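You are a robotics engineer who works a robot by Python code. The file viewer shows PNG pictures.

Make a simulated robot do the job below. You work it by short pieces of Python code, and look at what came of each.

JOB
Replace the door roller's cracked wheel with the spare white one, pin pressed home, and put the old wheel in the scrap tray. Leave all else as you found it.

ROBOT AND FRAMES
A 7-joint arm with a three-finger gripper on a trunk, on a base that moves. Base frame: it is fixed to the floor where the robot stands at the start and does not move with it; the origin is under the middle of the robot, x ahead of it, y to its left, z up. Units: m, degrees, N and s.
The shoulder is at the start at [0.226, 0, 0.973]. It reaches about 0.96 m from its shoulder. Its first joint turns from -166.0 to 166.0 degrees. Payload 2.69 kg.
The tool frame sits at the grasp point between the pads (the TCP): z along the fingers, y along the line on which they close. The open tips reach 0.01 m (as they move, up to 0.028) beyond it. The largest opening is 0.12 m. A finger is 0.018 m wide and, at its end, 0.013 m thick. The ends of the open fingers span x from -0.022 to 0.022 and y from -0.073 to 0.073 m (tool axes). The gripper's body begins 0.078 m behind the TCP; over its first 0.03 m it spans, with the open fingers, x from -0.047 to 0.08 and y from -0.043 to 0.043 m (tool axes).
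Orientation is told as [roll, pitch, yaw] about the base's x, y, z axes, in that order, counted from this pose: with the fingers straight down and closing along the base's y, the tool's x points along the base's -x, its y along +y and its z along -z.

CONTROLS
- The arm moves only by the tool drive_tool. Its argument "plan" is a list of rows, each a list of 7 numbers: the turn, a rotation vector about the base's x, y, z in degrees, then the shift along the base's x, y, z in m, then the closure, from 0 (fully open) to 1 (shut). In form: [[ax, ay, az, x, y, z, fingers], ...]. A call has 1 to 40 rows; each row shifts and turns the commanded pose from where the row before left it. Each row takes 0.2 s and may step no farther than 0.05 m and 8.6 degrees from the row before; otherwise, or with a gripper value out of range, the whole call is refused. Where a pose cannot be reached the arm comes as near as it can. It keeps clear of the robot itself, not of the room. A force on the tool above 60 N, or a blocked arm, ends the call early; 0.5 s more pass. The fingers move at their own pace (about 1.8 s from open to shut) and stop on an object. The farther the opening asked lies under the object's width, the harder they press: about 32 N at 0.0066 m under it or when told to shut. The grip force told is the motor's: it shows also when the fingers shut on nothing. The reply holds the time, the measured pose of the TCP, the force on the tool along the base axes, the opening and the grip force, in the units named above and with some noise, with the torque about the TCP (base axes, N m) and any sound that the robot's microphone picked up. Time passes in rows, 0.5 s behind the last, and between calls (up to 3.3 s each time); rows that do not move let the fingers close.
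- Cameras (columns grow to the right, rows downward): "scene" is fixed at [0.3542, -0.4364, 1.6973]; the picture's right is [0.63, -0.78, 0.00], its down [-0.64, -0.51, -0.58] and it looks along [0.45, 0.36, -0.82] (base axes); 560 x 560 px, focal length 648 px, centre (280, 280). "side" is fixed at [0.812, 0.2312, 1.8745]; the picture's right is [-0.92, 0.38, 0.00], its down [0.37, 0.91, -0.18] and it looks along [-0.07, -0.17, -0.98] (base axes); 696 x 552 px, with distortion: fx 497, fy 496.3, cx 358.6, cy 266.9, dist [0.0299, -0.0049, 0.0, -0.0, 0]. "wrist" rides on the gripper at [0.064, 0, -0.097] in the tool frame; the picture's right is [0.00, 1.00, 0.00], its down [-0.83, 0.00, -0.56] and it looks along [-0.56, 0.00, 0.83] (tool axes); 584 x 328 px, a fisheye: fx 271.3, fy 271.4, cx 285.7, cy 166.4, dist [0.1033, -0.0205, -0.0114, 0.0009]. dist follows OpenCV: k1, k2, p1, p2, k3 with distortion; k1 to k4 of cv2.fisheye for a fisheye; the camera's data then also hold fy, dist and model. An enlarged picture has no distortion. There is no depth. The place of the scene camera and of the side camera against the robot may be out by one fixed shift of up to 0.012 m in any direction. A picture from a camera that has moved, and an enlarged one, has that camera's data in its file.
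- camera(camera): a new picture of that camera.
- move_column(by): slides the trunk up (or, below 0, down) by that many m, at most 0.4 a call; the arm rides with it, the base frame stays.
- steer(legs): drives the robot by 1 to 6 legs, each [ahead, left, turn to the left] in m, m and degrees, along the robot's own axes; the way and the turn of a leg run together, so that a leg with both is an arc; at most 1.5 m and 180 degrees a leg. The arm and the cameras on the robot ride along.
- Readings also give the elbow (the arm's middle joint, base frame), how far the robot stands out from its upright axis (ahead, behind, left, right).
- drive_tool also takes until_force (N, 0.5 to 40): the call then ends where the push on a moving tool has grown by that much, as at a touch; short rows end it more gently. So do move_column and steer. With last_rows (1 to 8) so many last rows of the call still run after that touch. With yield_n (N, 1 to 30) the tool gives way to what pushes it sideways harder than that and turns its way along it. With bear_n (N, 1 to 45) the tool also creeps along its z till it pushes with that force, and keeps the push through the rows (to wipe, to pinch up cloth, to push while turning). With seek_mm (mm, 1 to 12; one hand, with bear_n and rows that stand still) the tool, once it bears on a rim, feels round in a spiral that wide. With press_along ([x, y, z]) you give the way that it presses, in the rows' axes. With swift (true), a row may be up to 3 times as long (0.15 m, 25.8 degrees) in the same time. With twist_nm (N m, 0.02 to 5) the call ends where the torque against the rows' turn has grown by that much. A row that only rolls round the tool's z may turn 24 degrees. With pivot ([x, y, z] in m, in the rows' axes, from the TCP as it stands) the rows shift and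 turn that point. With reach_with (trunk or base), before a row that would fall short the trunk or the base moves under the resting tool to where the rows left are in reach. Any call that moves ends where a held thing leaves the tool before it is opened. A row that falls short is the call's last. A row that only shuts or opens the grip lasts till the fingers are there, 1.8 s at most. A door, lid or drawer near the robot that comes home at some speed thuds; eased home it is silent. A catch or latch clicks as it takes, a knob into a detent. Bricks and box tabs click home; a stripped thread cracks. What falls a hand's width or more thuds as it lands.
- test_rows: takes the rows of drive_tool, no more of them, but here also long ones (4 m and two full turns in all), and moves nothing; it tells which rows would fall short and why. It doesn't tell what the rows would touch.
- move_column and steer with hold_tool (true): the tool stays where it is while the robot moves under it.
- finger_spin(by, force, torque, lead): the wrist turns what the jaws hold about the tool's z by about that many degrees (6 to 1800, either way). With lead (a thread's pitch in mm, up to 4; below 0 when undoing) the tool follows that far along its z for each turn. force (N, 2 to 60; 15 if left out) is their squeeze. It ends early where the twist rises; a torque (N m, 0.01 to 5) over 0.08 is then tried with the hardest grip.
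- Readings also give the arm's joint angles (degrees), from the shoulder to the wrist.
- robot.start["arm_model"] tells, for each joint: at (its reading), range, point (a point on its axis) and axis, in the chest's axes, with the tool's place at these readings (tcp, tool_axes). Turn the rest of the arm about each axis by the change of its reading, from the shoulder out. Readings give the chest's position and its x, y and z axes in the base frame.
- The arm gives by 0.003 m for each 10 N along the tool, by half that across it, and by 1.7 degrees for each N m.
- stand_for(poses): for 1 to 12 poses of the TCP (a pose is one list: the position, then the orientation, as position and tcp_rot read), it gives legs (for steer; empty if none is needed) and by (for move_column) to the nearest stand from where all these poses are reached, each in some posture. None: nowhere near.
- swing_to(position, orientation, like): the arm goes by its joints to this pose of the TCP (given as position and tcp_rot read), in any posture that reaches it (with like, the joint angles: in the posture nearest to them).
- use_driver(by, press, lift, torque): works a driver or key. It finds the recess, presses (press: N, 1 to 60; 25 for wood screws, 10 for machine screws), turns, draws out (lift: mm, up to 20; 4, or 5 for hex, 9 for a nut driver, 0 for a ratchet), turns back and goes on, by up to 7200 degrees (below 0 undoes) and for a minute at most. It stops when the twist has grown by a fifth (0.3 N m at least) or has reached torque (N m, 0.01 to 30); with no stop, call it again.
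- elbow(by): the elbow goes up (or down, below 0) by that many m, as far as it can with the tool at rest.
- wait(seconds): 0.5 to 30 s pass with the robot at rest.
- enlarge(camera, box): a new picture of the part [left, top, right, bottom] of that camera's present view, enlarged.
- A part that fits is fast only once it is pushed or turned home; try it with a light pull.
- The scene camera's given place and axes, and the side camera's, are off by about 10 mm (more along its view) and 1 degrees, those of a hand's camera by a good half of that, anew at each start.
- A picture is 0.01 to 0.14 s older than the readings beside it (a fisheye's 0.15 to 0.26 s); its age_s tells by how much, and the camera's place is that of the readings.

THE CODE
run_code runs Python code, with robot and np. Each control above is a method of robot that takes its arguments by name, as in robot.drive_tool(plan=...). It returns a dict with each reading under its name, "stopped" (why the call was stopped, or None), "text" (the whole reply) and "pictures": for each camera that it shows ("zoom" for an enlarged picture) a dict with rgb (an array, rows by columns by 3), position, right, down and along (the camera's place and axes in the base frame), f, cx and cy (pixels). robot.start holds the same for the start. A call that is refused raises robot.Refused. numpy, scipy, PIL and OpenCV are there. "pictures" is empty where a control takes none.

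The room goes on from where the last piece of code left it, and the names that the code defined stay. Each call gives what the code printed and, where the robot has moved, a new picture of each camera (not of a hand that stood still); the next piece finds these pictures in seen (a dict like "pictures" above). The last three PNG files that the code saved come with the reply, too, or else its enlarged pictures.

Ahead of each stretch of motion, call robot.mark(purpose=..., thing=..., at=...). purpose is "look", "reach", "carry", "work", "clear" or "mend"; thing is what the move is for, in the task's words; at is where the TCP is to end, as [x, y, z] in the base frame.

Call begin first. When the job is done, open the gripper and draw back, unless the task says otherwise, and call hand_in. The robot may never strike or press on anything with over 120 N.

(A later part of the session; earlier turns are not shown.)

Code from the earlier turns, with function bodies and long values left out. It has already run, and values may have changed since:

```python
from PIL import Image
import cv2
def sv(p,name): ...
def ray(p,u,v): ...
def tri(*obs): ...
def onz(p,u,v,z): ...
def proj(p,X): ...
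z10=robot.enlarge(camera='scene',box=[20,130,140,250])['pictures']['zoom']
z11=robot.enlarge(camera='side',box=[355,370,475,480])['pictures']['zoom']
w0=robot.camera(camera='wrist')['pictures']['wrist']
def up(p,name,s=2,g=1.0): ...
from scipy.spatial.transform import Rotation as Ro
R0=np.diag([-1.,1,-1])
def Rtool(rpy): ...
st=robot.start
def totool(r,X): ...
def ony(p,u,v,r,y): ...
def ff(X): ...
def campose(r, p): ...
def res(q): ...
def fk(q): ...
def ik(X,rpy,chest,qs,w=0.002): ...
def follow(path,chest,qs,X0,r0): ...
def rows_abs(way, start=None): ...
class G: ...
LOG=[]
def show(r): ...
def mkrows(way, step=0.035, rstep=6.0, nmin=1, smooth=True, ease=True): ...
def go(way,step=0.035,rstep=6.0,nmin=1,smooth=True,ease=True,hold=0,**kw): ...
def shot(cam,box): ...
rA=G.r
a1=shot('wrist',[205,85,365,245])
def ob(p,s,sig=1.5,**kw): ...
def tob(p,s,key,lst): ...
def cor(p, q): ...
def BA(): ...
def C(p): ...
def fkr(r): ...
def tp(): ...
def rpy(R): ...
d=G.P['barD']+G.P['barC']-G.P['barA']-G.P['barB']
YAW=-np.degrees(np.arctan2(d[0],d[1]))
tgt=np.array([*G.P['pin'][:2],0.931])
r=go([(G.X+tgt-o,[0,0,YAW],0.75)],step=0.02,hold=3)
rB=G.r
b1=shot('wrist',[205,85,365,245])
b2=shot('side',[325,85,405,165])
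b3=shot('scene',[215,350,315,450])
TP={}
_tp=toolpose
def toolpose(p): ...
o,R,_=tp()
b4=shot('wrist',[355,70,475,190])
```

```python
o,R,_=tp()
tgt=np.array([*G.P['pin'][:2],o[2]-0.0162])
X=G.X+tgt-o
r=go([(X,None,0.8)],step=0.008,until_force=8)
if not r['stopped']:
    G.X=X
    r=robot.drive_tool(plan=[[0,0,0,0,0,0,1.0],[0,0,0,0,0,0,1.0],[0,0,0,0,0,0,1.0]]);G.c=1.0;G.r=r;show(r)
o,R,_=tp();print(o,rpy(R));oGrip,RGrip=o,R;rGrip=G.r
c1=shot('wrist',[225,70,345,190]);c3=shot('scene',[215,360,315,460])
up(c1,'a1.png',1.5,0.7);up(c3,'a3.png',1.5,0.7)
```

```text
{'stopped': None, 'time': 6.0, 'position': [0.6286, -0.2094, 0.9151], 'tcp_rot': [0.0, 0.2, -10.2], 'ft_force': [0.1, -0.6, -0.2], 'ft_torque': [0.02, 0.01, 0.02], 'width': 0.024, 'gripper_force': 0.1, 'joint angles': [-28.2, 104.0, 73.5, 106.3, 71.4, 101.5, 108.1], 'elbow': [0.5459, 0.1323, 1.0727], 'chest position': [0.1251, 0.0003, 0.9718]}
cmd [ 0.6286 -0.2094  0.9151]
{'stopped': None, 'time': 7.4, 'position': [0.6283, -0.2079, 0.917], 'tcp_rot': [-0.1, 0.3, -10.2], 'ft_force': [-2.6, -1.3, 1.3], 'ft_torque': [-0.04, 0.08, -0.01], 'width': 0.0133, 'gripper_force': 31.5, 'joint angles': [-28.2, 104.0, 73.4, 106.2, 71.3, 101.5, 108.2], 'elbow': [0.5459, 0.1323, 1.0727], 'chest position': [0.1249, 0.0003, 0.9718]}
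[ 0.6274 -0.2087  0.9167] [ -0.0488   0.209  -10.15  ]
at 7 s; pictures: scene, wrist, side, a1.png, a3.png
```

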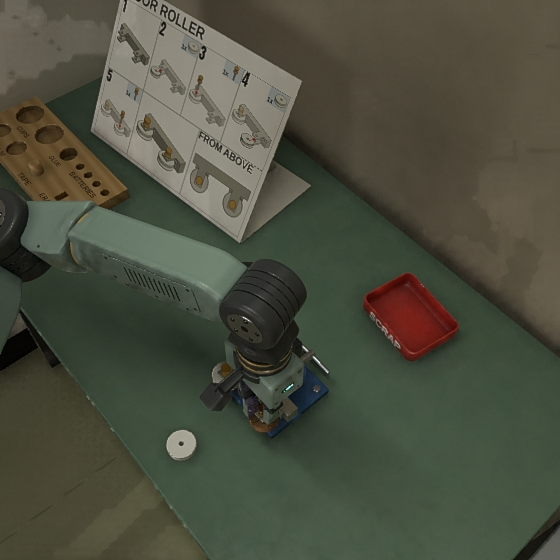

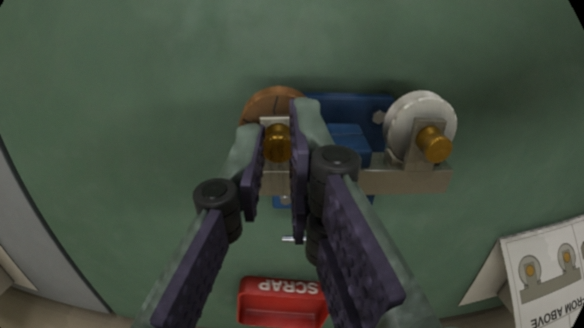

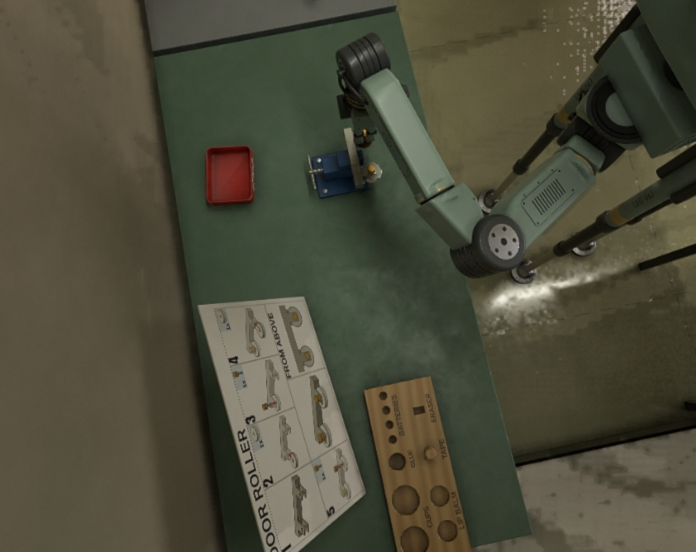

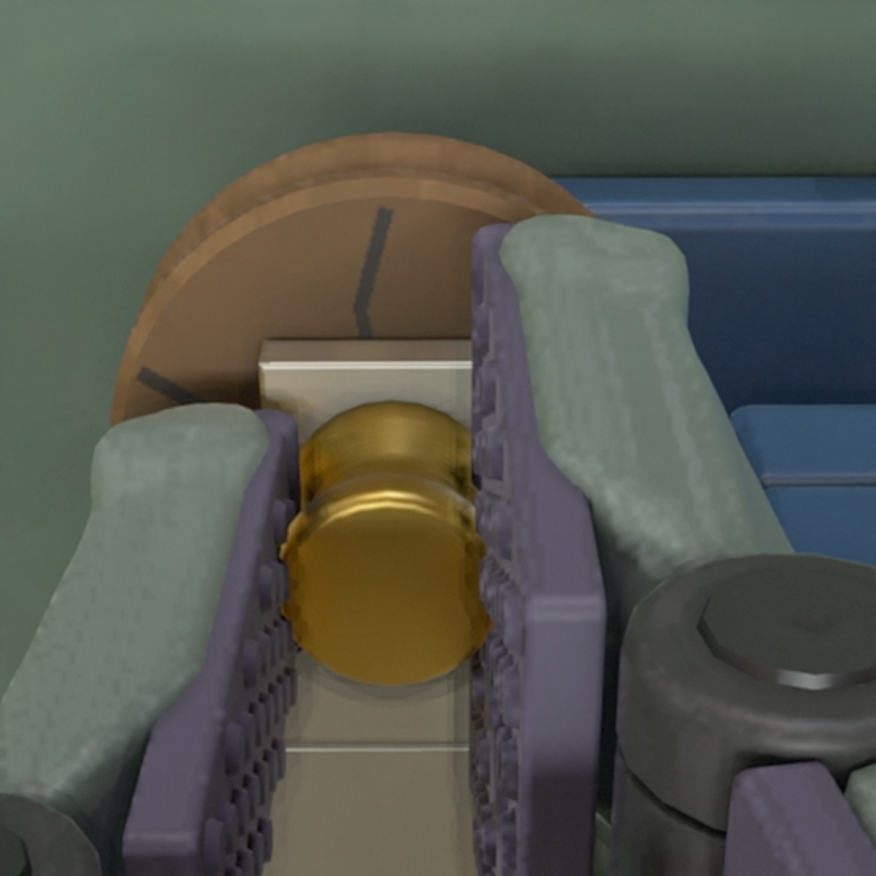

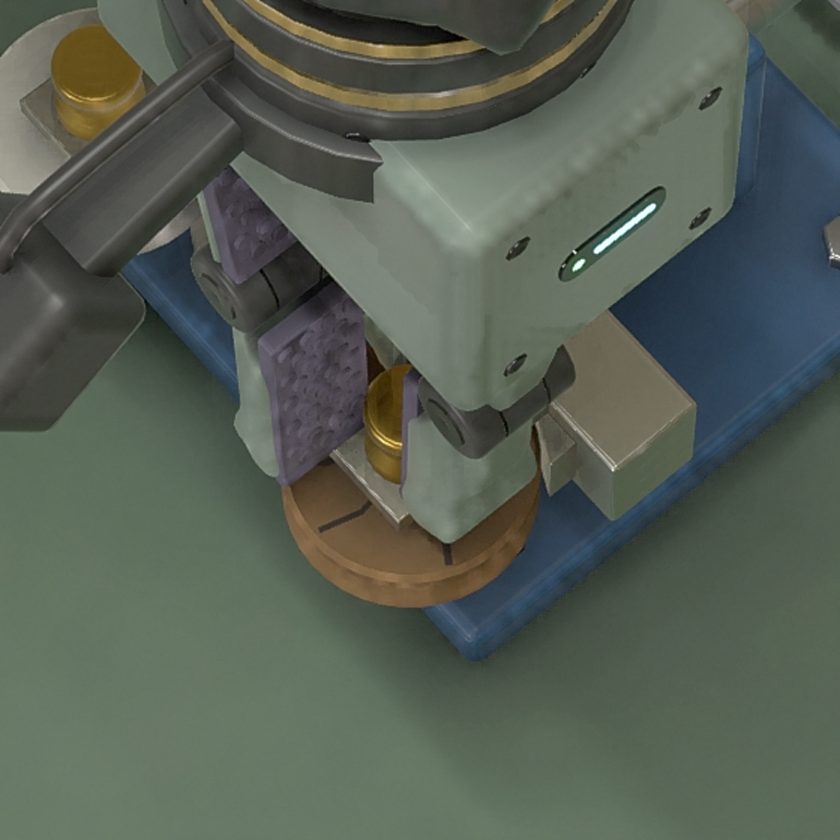

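```python
for r_ in (rB,LOG[-1],rGrip): print(r_['position'],fkr(r_))
def toolray(p,u,v):
    o,R=toolpose(p);oo,d=ray(C(p),u,v);return R.T@(oo-o),R.T@d
def tool_z(p,u,v,z):
    o,d=toolray(p,u,v);return o+d*(z-o[2])/d[2]
def tool_x(p,u,v,x):
    o,d=toolray(p,u,v);return o+d*(x-o[0])/d[0]
print(proj(C(c1),G.P['pin'])*1.5,proj(C(c1),G.P['f1'])*1.5)
print('pin top in tool if x=0',tool_x(c1,387/1.5,590/1.5,0),'f1',tool_x(c1,260/1.5,365/1.5,0.0099))
G.X=np.array(rGrip['position']);
robot.mark(purpose='work',thing='pin of the cracked wheel',at=list(map(float,G.X+[0,0,0.012])))
r=go([(G.X+[-0.0003,-0.0002,0.012],None,None)],step=0.003,ease=False)
c2=shot('wrist',[225,70,345,190]);c4=shot('scene',[215,360,315,460])
up(c2,'a1.png',1.5,0.7);up(c4,'a3.png',1.5,0.7)
```

```text
[0.6279, -0.2095, 0.9315] (array([ 0.6271, -0.2084,  0.9308]), array([  0.0133,   0.2552, -10.1361]))
[0.6286, -0.2094, 0.9151] (array([ 0.628 , -0.2077,  0.9149]), array([  0.0913,   0.2317, -10.1242]))
[0.6283, -0.2079, 0.917] (array([ 0.6279, -0.2079,  0.9158]), array([ -0.0517,   0.2726, -10.1758]))
[[405.6461 587.2011]] [[279.8927 363.6006]]
pin top in tool if x=0 [0.     0.0001 0.0195] f1 [ 0.0099 -0.009   0.0338]
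{'stopped': None, 'time': 8.8, 'position': [0.6293, -0.2088, 0.9298], 'tcp_rot': [0.0, 0.2, -10.2], 'ft_force': [-0.4, -0.3, -1.9], 'ft_torque': [0.0, 0.05, 0.03], 'width': 0.0133, 'gripper_force': 32.0, 'joint angles': [-27.9, 105.0, 72.4, 105.2, 70.3, 102.5, 108.3], 'elbow': [0.5476, 0.1316, 1.0775], 'chest position': [0.1251, 0.0003, 0.9719]}
cmd [ 0.628  -0.2081  0.929 ]
at 9 s; pictures: scene, wrist, side, a1.png, a3.png
```

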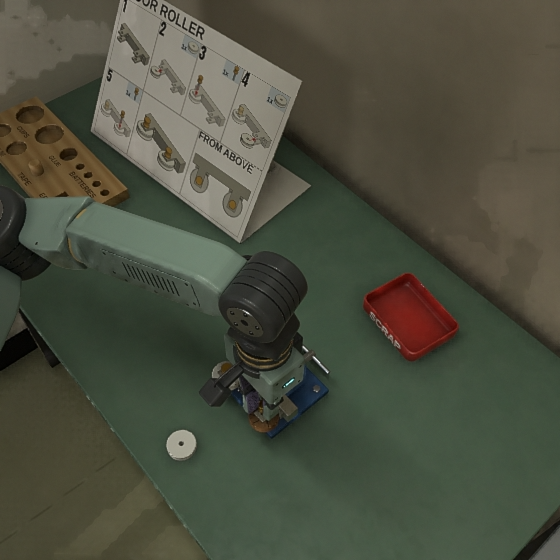

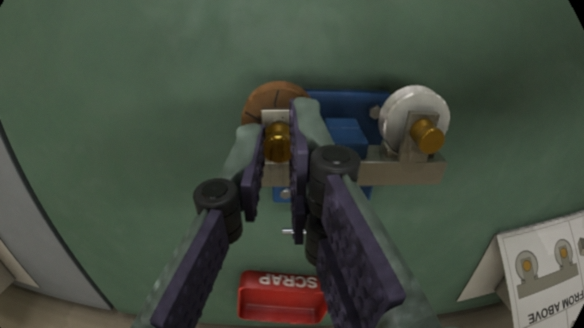

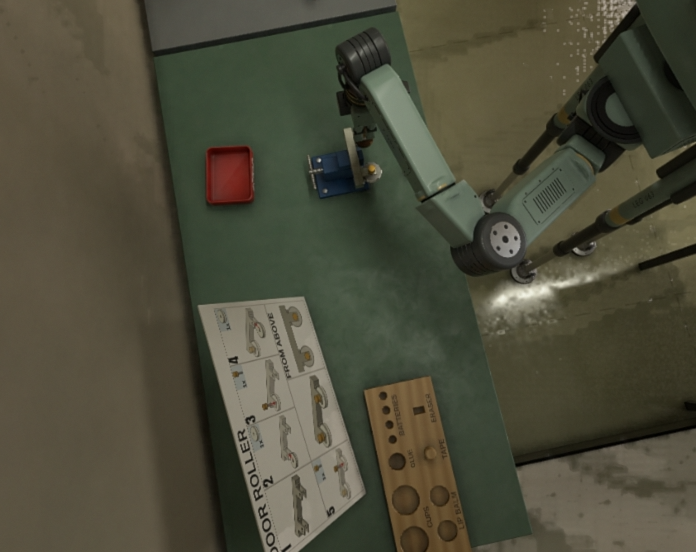

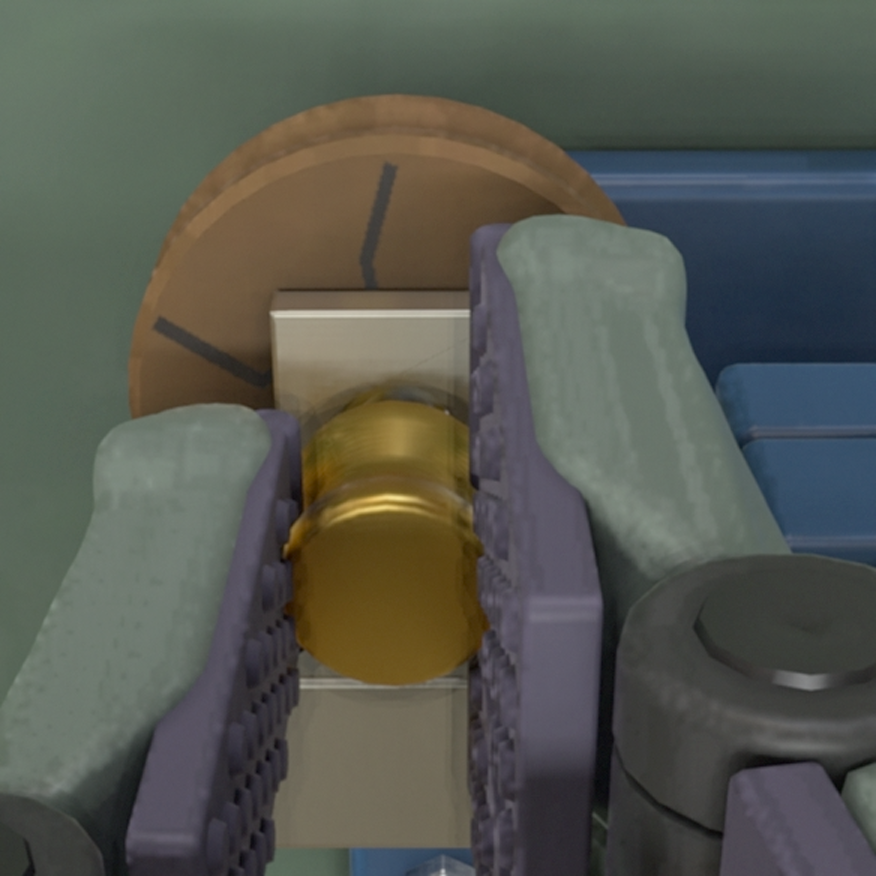

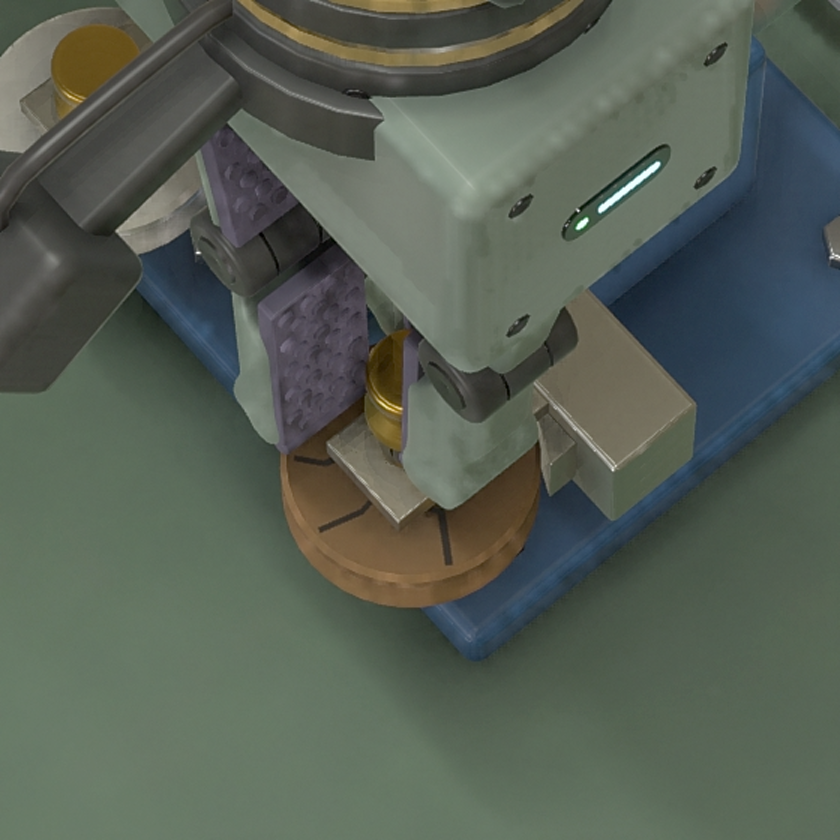

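```python
robot.mark(purpose='work',thing='pin of the cracked wheel',at=list(map(float,G.X+[0,0,0.03])))
r=go([(G.X+[0,0,0.03],None,None)],step=0.007,ease=False)
rC=r
d1=shot('wrist',[225,60,345,180]);d3=shot('scene',[220,360,310,450]);d2=shot('side',[330,90,400,160])
TP[rC['time']]=toolpose(d1)
up(d1,'a1.png',1.5,0.7);up(d3,'a3.png',1.5,0.7);up(d2,'a2.png',1.3,0.7)
print(fkr(r),toolpose(d1)[0])
```

```text
{'stopped': None, 'time': 10.1, 'position': [0.6283, -0.2095, 0.9575], 'tcp_rot': [0.0, 0.2, -10.2], 'ft_force': [0.2, -1.0, -0.4], 'ft_torque': [-0.01, -0.04, 0.02], 'width': 0.0133, 'gripper_force': 32.0, 'joint angles': [-27.2, 107.1, 70.2, 102.7, 68.1, 104.7, 108.8], 'elbow': [0.5419, 0.1249, 1.0913], 'chest position': [0.125, 0.0003, 0.9718]}
cmd [ 0.628  -0.2081  0.959 ]
(array([ 0.6268, -0.2093,  0.9568]), array([  0.0812,   0.2227, -10.1618])) [ 0.6273 -0.2082  0.9581]
at 10 s; pictures: scene, wrist, side, a1.png, a3.png, a2.png
```

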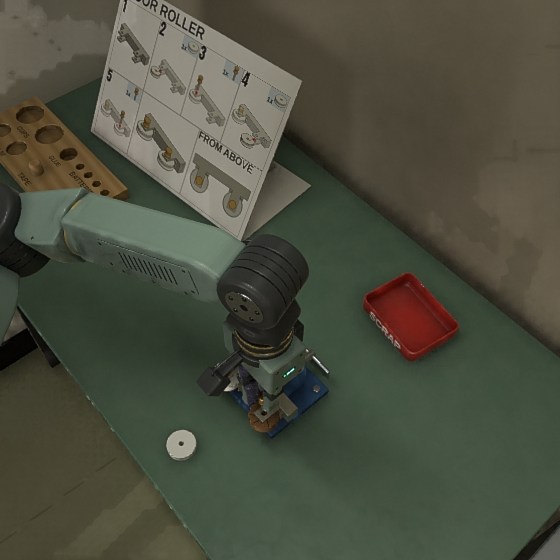

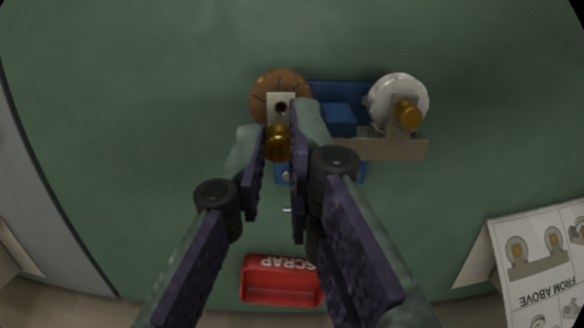

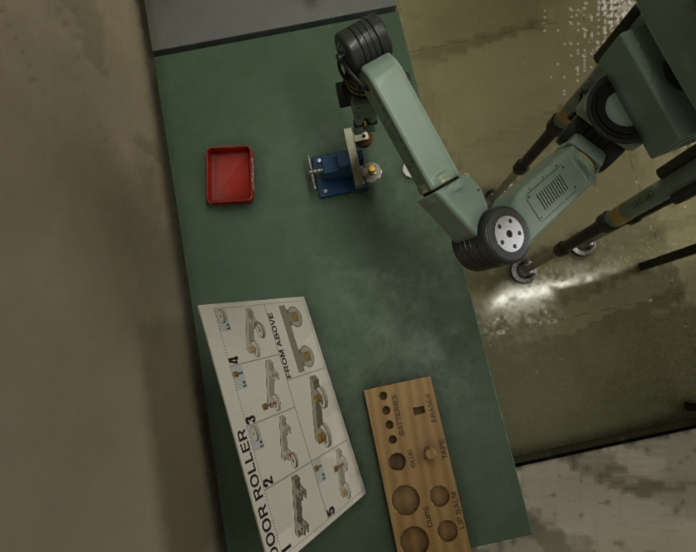

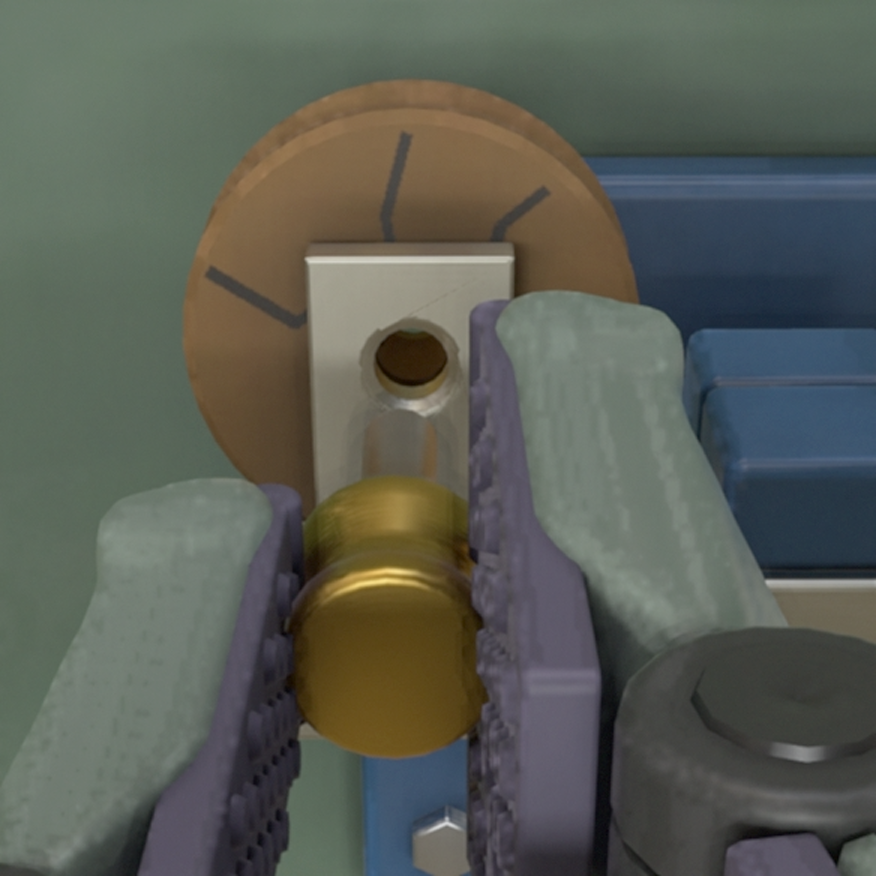

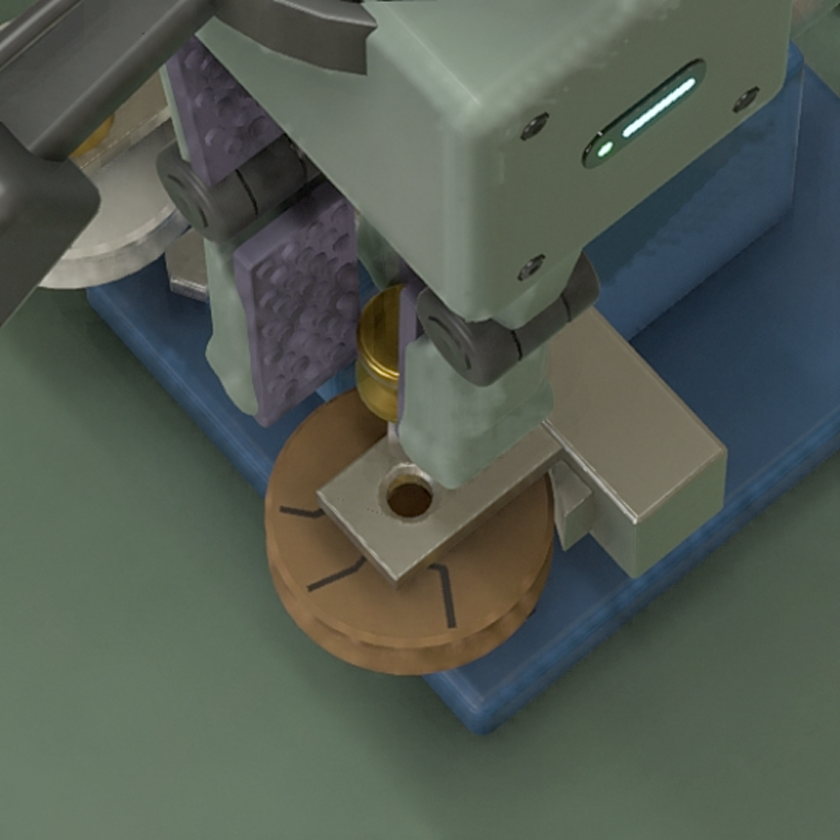

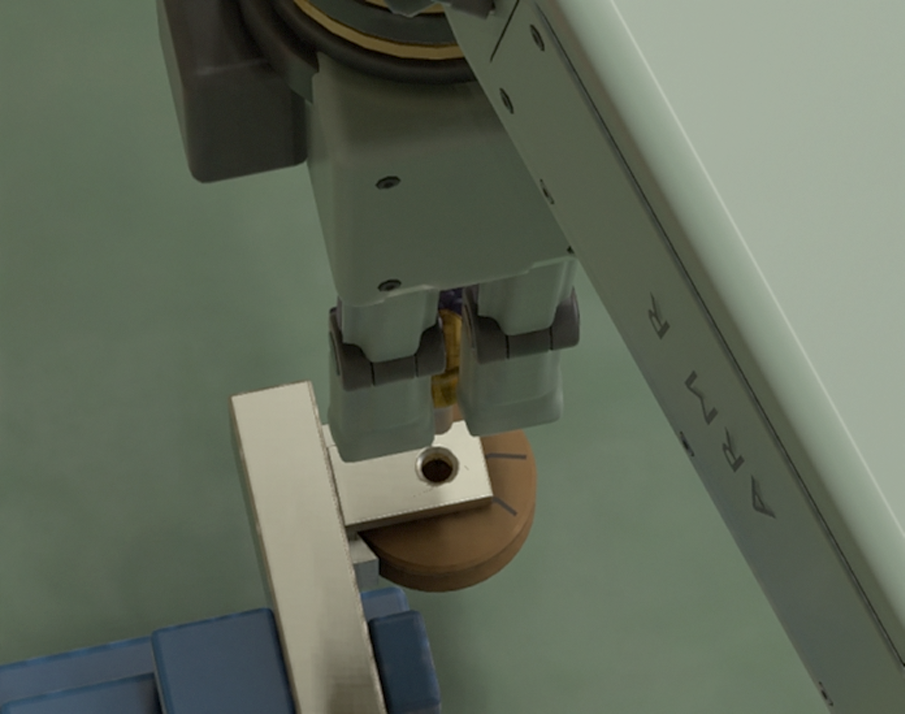

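```python
def crop(p,name,box,s,g=0.7,con=1):
    im=p['rgb'][box[1]:box[3],box[0]:box[2]].astype(float)/255
    im=im**g;im=np.clip((im-im.mean())*con+0.5,0,1) if con!=1 else im
    Image.fromarray(cv2.resize((im*255).astype(np.uint8),None,fx=s,fy=s,interpolation=cv2.INTER_CUBIC)).save(name)
d4=shot('wrist',[255,85,305,135]);up(d4,'a1.png',1.5,0.7)
crop(d2,'a2.png',[290,260,390,390],7,0.8)
d5=shot('side',[365,385,425,445]);up(d5,'a3.png',1.3,0.6)
print(tool_x(d1,402/1.5,400/1.5,0.002),tool_x(d1,402/1.5,477/1.5,0.007))
print(tool_z(d1,362/1.5,450/1.5,0.05),tool_z(d1,440/1.5,450/1.5,0.05))
o,R=toolpose(d1)
for z in (0.0195,0.0335,0.05,0.055,0.06): print(z,proj(C(d2),o+R@[0,0,z])*1.3)
print(proj(C(d2),np.r_[G.P['pin'][:2],0.8846])*1.3)
```

```text
[0.002  0.0004 0.0598] [0.007  0.001  0.0338]
[ 0.0018 -0.0026  0.05  ] [0.0018 0.0036 0.05  ]
0.0195 [[436.1166 341.7523]]
0.0335 [[435.5524 374.5591]]
0.05 [[434.9065 412.1146]]
0.055 [[434.7147 423.2659]]
0.06 [[434.5247 434.3132]]
[[436.8694 466.5394]]
at 10 s; pictures: a1.png, a2.png, a3.png
```

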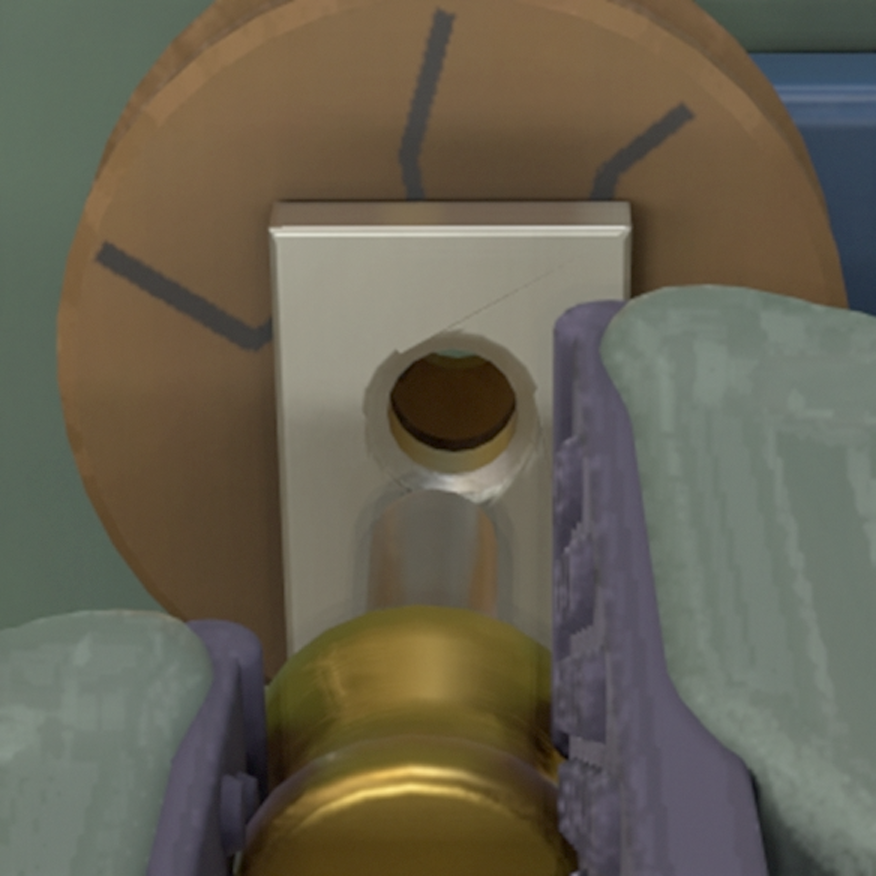

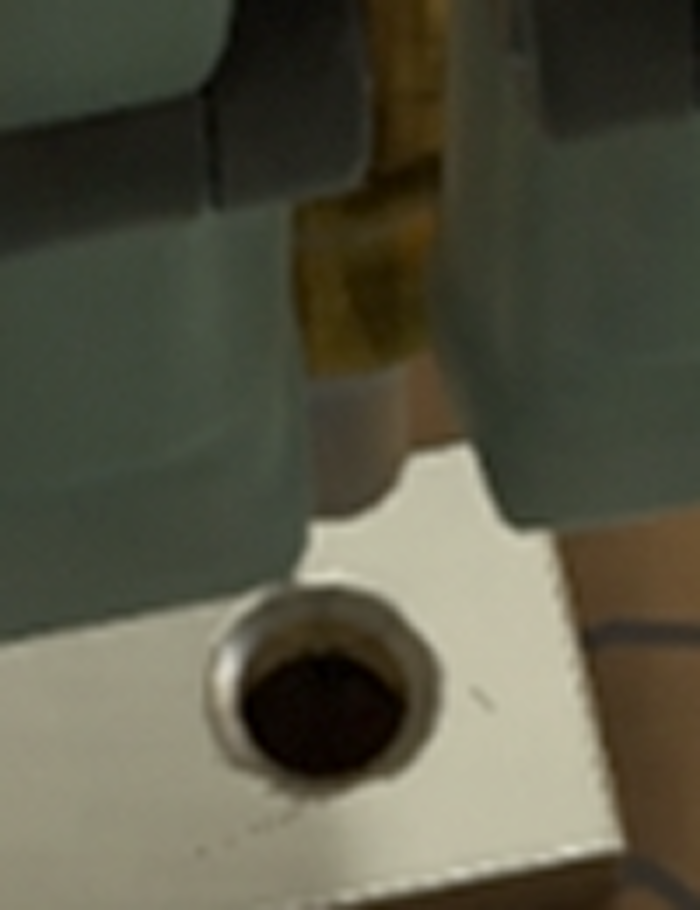

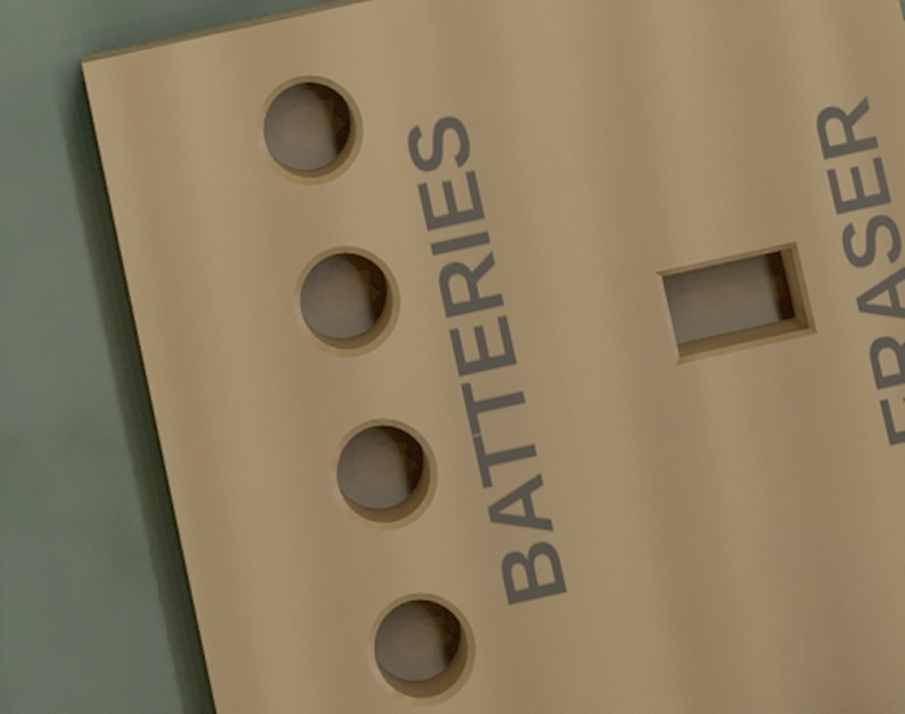

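```python
ob(d1,1.5,f1=(306,259),f2=(514,259),hole=(410,366));ob(d3,1.5,hole=(408,492),f1=(396,578),f2=(318,492),barA=(636,521),barB=(725,451));ob(d2,1.3,hole=(437,466),f2=(491,497),f4=(345,527),barA=(310,381),barB=(231,396))
ob(d5,1.3,b1=(310,129),b2=(347,300),b3=(384,474),b4=(422,648))
BA()
LP=0.0575
PARK=[0,-8,29];Rp=Rtool(PARK);out=np.array([np.cos(np.radians(29)),np.sin(np.radians(29)),0])
Hb=G.P['b1']
Xs=Hb+[0,0,0.018]-LP*Rp[:,2]-0.005*out
way=[([0.645,-0.14,0.99],[0,0,-6],None),([0.735,0.17,0.965],[0,-6,20],None),(Xs,PARK,None)]
rows=mkrows(way,step=0.04)[0];print(len(rows),robot.test_rows(plan=rows)['text'],Xs)
```

```text
cams {'wrist': array([ 0.0045, -0.0057,  0.003 , -0.0049, -0.0036,  0.0041]), 'scene': array([ 0.0098, -0.0018, -0.0061,  0.0004,  0.0025, -0.0081]), 'side': array([-0.004 ,  0.0007, -0.0057,  0.0048, -0.0005, -0.0062])}
b1 [0.7943 0.3131 0.8227] [0.0026 0.0032 0.003 ]
b2 [0.7994 0.3417 0.823 ] [0.0027 0.0034 0.0031]
b3 [0.8046 0.3706 0.8224] [0.0029 0.0036 0.0032]
b4 [0.8095 0.399  0.823 ] [0.003  0.0039 0.0035]
barA [ 0.6444 -0.2351  0.8844] [0.0006 0.0004 0.0015]
barB [ 0.6609 -0.2382  0.8847] [0.0006 0.0004 0.0015]
barC [ 0.6672 -0.1079  0.8849] [0.0008 0.0007 0.0018]
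barD [ 0.6842 -0.1111  0.8847] [0.0009 0.0007 0.0018]
bolt [ 0.731  -0.2226  0.8132] [0.0012 0.0006 0.002 ]
f1 [ 0.6155 -0.2142  0.885 ] [0.0005 0.0003 0.0015]
f2 [ 0.6188 -0.1966  0.8844] [0.0005 0.0003 0.0015]
f3 [ 0.6462 -0.2197  0.8851] [0.0006 0.0004 0.0015]
f4 [ 0.6495 -0.202   0.8847] [0.0006 0.0004 0.0015]
hole [ 0.6268 -0.2071  0.8852] [0.0006 0.0003 0.0016]
pin [ 0.6269 -0.2072  0.8984] [0.0005 0.0003 0.0014]
pin2 [ 0.641  -0.1284  0.8988] [0.0007 0.0006 0.0016]
spare [ 0.5407 -0.1243  0.8113] [0.0007 0.0009 0.0023]
{'A': np.float64(0.028315938407870365), 'B': np.float64(0.02831406695433585), 'open': np.float64(0.00990859767441035)} [0.001 0.001 0.001] [ 0.046  -0.0002  0.0004  0.0022]
views [[ 0.0002 -0.     -0.0001  0.      0.0025 -0.0008]
 [-0.0006 -0.0005 -0.0001  0.0022 -0.0031 -0.0005]
 [ 0.0002  0.0007  0.0002 -0.0022  0.0003  0.0005]
 [-0.     -0.0003 -0.      0.0014 -0.     -0.0001]]
rms 0.5273814588625152 [(('open', np.float64(0.009), -1, 1, 'wrist'), np.float64(-2.3)), (('B', np.float64(0.022), 1, 0, 'scene'), np.float64(2.5))]
18 every row is in reach [0.783  0.3068 0.8976]
at 10 s; pictures: scene, wrist, side
```

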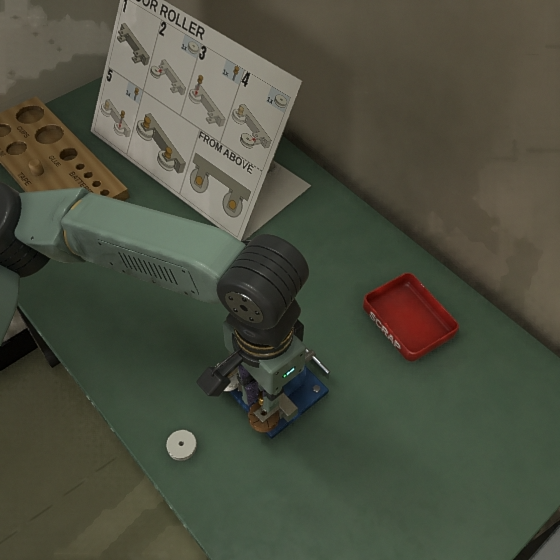

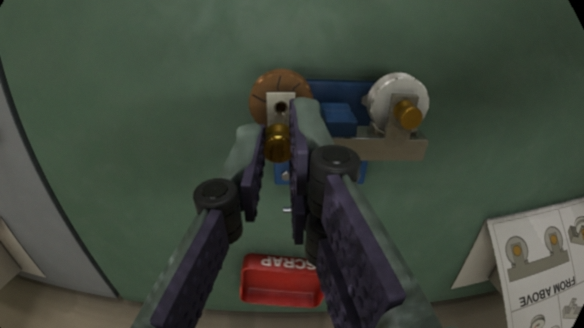

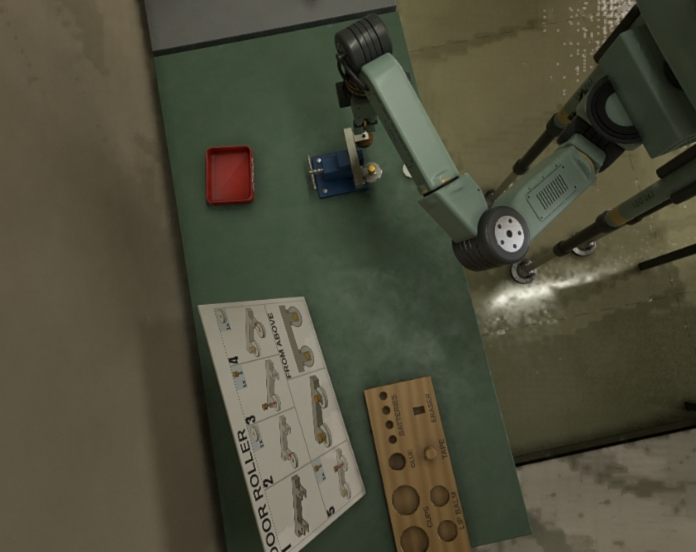

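```python
Xs=Hb+[0,0,0.016]-LP*Rp[:,2]-0.004*out
way=[([0.645,-0.14,0.99],[0,0,-6],None),([0.735,0.17,0.965],[0,-6,20],None),(Xs,PARK,None)]
robot.mark(purpose='carry',thing='pin, to stand in an empty hole of the organizer meanwhile',at=list(map(float,Xs-[0,0,0.035])))
r=go(way,step=0.04,hold=2);rD=r
e1=shot('wrist',[205,40,365,200]);e3=shot('scene',[55,130,155,230]);e2=shot('side',[345,365,425,445])
TP[rD['time']]=toolpose(e1)
up(e1,'a1.png',1.6,0.7);up(e3,'a3.png',1.5,0.7);up(e2,'a2.png',1.3,0.7)
print(fkr(r),toolpose(e1)[0])
```

```text
{'stopped': None, 'time': 14.4, 'position': [0.7844, 0.3077, 0.894], 'tcp_rot': [0.0, -8.2, 28.9], 'ft_force': [-0.1, 0.4, -0.4], 'ft_torque': [0.02, 0.01, -0.02], 'width': 0.0133, 'gripper_force': 31.7, 'joint angles': [-65.6, 101.1, 80.7, 72.0, 87.0, 95.6, 143.6], 'elbow': [0.4032, 0.3045, 1.0461], 'chest position': [0.1263, 0.0006, 0.9736]}
cmd [0.7838 0.3073 0.8956]
(array([0.785 , 0.3078, 0.8959]), array([-0.051 , -8.1273, 29.0106])) [0.7831 0.3052 0.8937]
at 14 s; pictures: scene, wrist, side, a1.png, a3.png, a2.png
```

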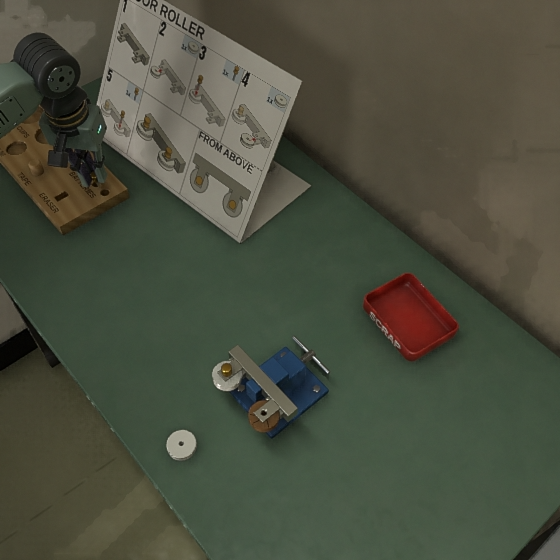

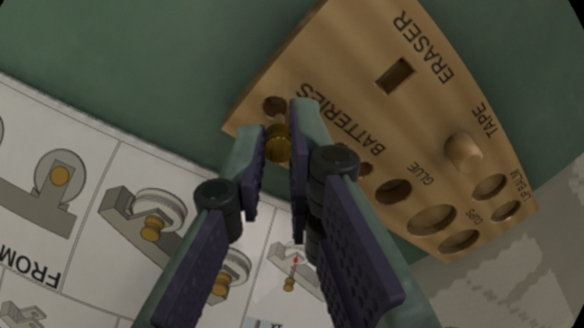

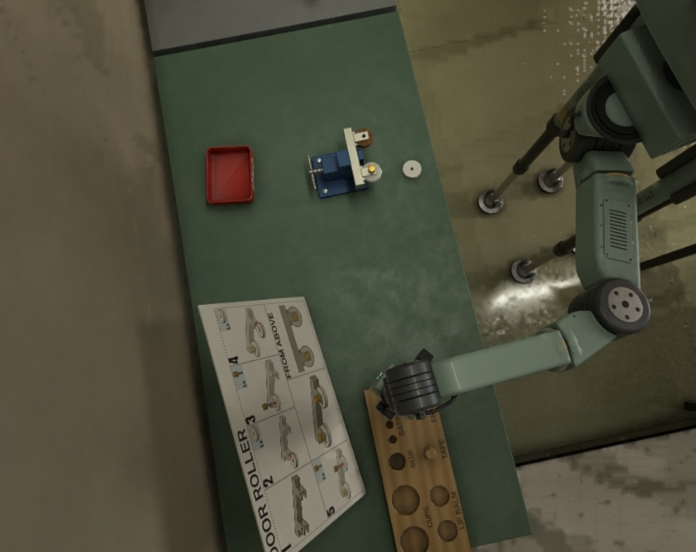

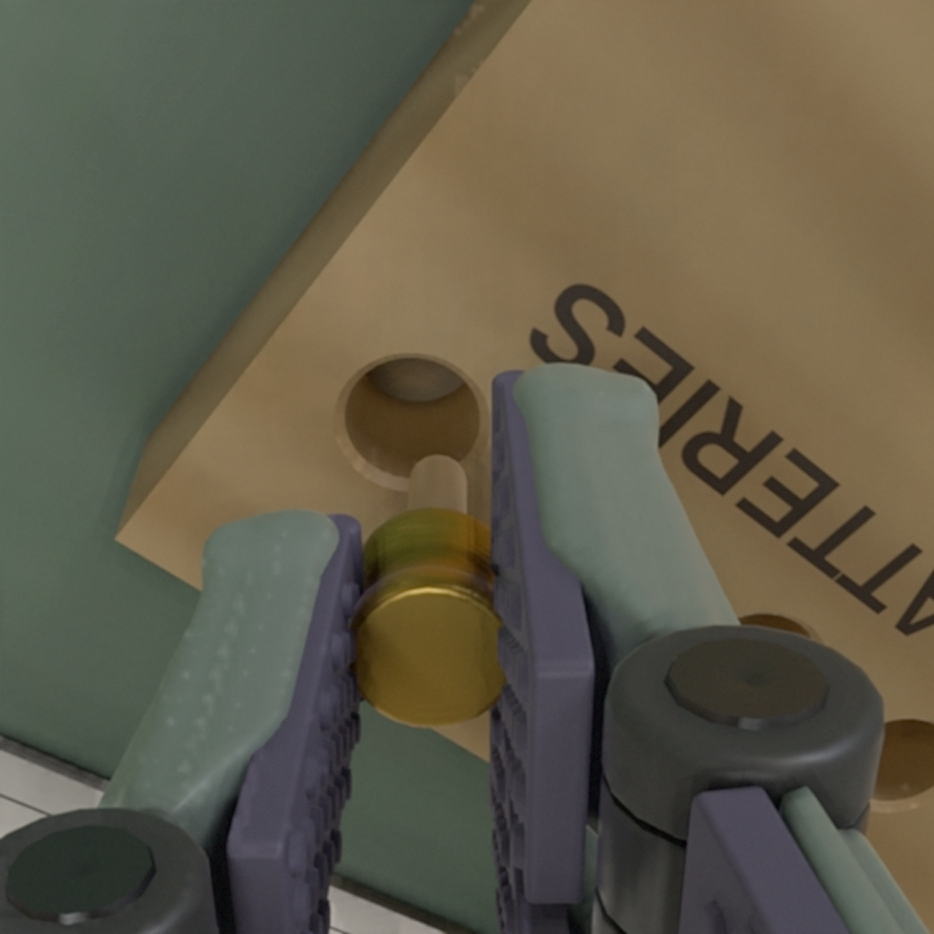

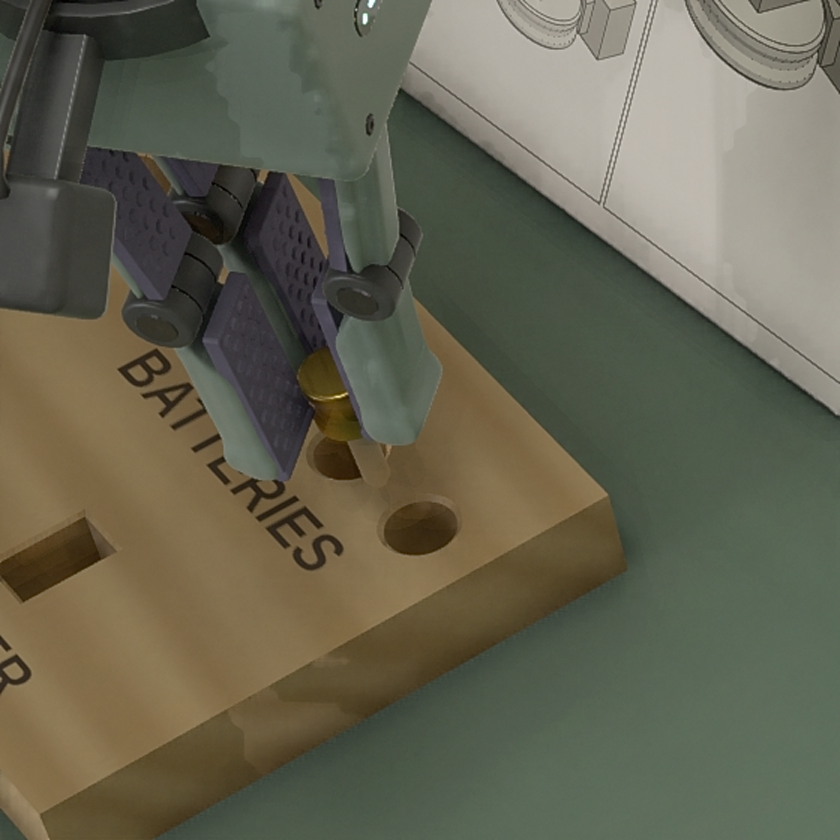

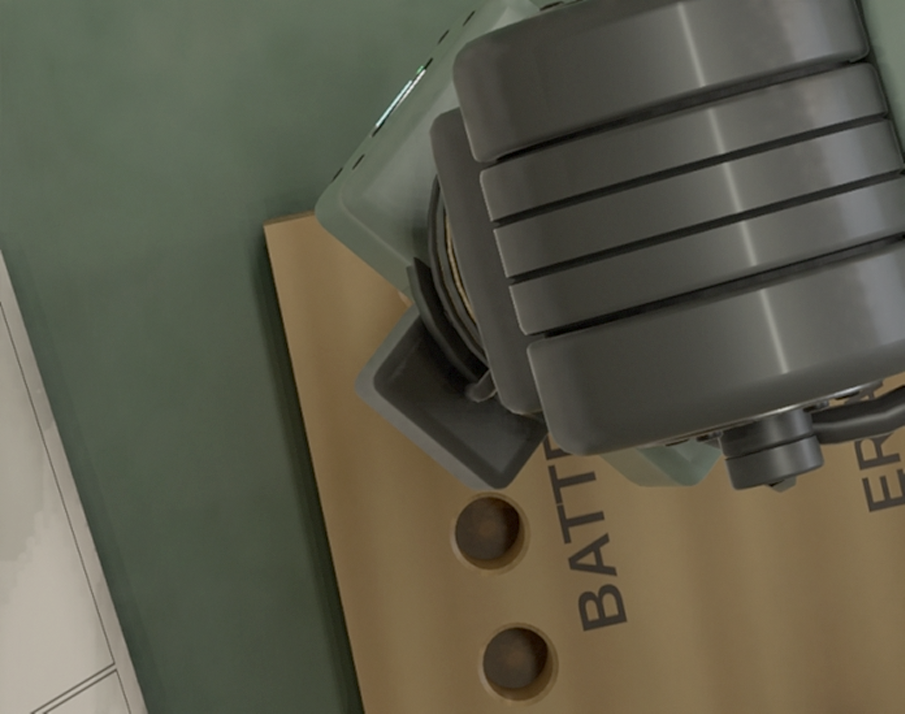

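```python
e4=shot('wrist',[350,20,470,140]);up(e4,'a1.png',1.5,0.7)
ob(e1,1.6,b1=(412,421),oc=(116,540));ob(e3,1.5,b1=(419,524),oc=(608,494),e1=(83,511),e2=(120,549),e3=(22,602));ob(d5,1.3,oc=(82,63),e1=(678,363),e2=(656,272),e3=(795,242));ob(z11,1,oc=(93,102));ob(z10,1,oc=(501,274))
tob(e3,1.5,'C',[((287,481),.022,1,0)])
tob(e1,1.6,'C',[((358,520),.009,-1,0),((494,378),.022,1,0),((280,850),.009,-1,1),((538,672),.022,1,1),((530,900),.004,1,1)])
BA()
```

```text
cams {'wrist': array([ 0.0048, -0.006 ,  0.0037, -0.0074, -0.0066,  0.0043]), 'scene': array([ 0.0062, -0.0018, -0.    , -0.001 ,  0.0065, -0.0097]), 'side': array([-0.0016, -0.0001,  0.0041,  0.0068, -0.0031, -0.0052])}
b1 [0.7932 0.3076 0.8232] [0.0009 0.0007 0.0018]
b2 [0.7982 0.3362 0.8231] [0.001  0.0008 0.0019]
b3 [0.8034 0.3647 0.8224] [0.001  0.0009 0.0019]
b4 [0.8083 0.393  0.8227] [0.0011 0.001  0.0021]
barA [ 0.6442 -0.2352  0.885 ] [0.0005 0.0004 0.0013]
barB [ 0.6606 -0.2384  0.8853] [0.0005 0.0004 0.0013]
barC [ 0.6669 -0.1091  0.8853] [0.0005 0.0005 0.0015]
barD [ 0.6837 -0.1123  0.8852] [0.0006 0.0005 0.0016]
bolt [ 0.7303 -0.2232  0.8145] [0.0009 0.0005 0.0016]
e1 [0.7502 0.3668 0.8229] [0.0009 0.001  0.002 ]
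e2 [0.7478 0.3517 0.8234] [0.0009 0.0009 0.0019]
e3 [0.7241 0.3559 0.8236] [0.0009 0.0009 0.002 ]
f1 [ 0.6156 -0.2144  0.8854] [0.0005 0.0003 0.0014]
f2 [ 0.6188 -0.1969  0.8848] [0.0005 0.0003 0.0013]
f3 [ 0.646  -0.2199  0.8856] [0.0005 0.0003 0.0013]
f4 [ 0.6493 -0.2024  0.8853] [0.0005 0.0003 0.0013]
hole [ 0.6267 -0.2074  0.8857] [0.0005 0.0003 0.0014]
oc [0.8253 0.2831 0.8233] [0.001  0.0006 0.0016]
pin [ 0.6269 -0.2075  0.8988] [0.0005 0.0003 0.0013]
pin2 [ 0.6408 -0.1294  0.899 ] [0.0005 0.0004 0.0013]
spare [ 0.5414 -0.1255  0.8119] [0.0007 0.0005 0.0018]
{'A': np.float64(0.027960317700892915), 'B': np.float64(0.027956968067839642), 'C': np.float64(0.026839211873999052), 'open': np.float64(0.009818914250898576)} [0.001 0.001 0.001 0.001] [ 0.0456 -0.0003  0.0001  0.0019]
views [[ 0.0006  0.     -0.     -0.      0.0023 -0.0015]
 [-0.0006 -0.0005 -0.0001  0.0026 -0.0034 -0.0005]
 [ 0.      0.0007  0.0002 -0.002  -0.0002  0.0004]
 [-0.0001 -0.0004 -0.      0.0018 -0.0003 -0.0002]
 [ 0.0001  0.0001 -0.     -0.0004  0.0002  0.0001]]
rms 0.7014685572584917 [(('open', np.float64(0.009), -1, 1, 'wrist'), np.float64(-2.4)), (('B', np.float64(0.022), 1, 0, 'scene'), np.float64(2.4)), (('C', np.float64(0.009), -1, 0, 'wrist'), np.float64(-2.3)), (('C', np.float64(0.022), 1, 0, 'wrist'), np.float64(3.2)), (('C', np.float64(0.009), -1, 1, 'wrist'), np.float64(-3.7)), (('C', np.float64(0.022), 1, 1, 'wrist'), np.float64(3.5)), (('C', np.float64(0.004), 1, 1, 'wrist'), np.float64(3.6))]
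at 14 s; pictures: a1.png
```

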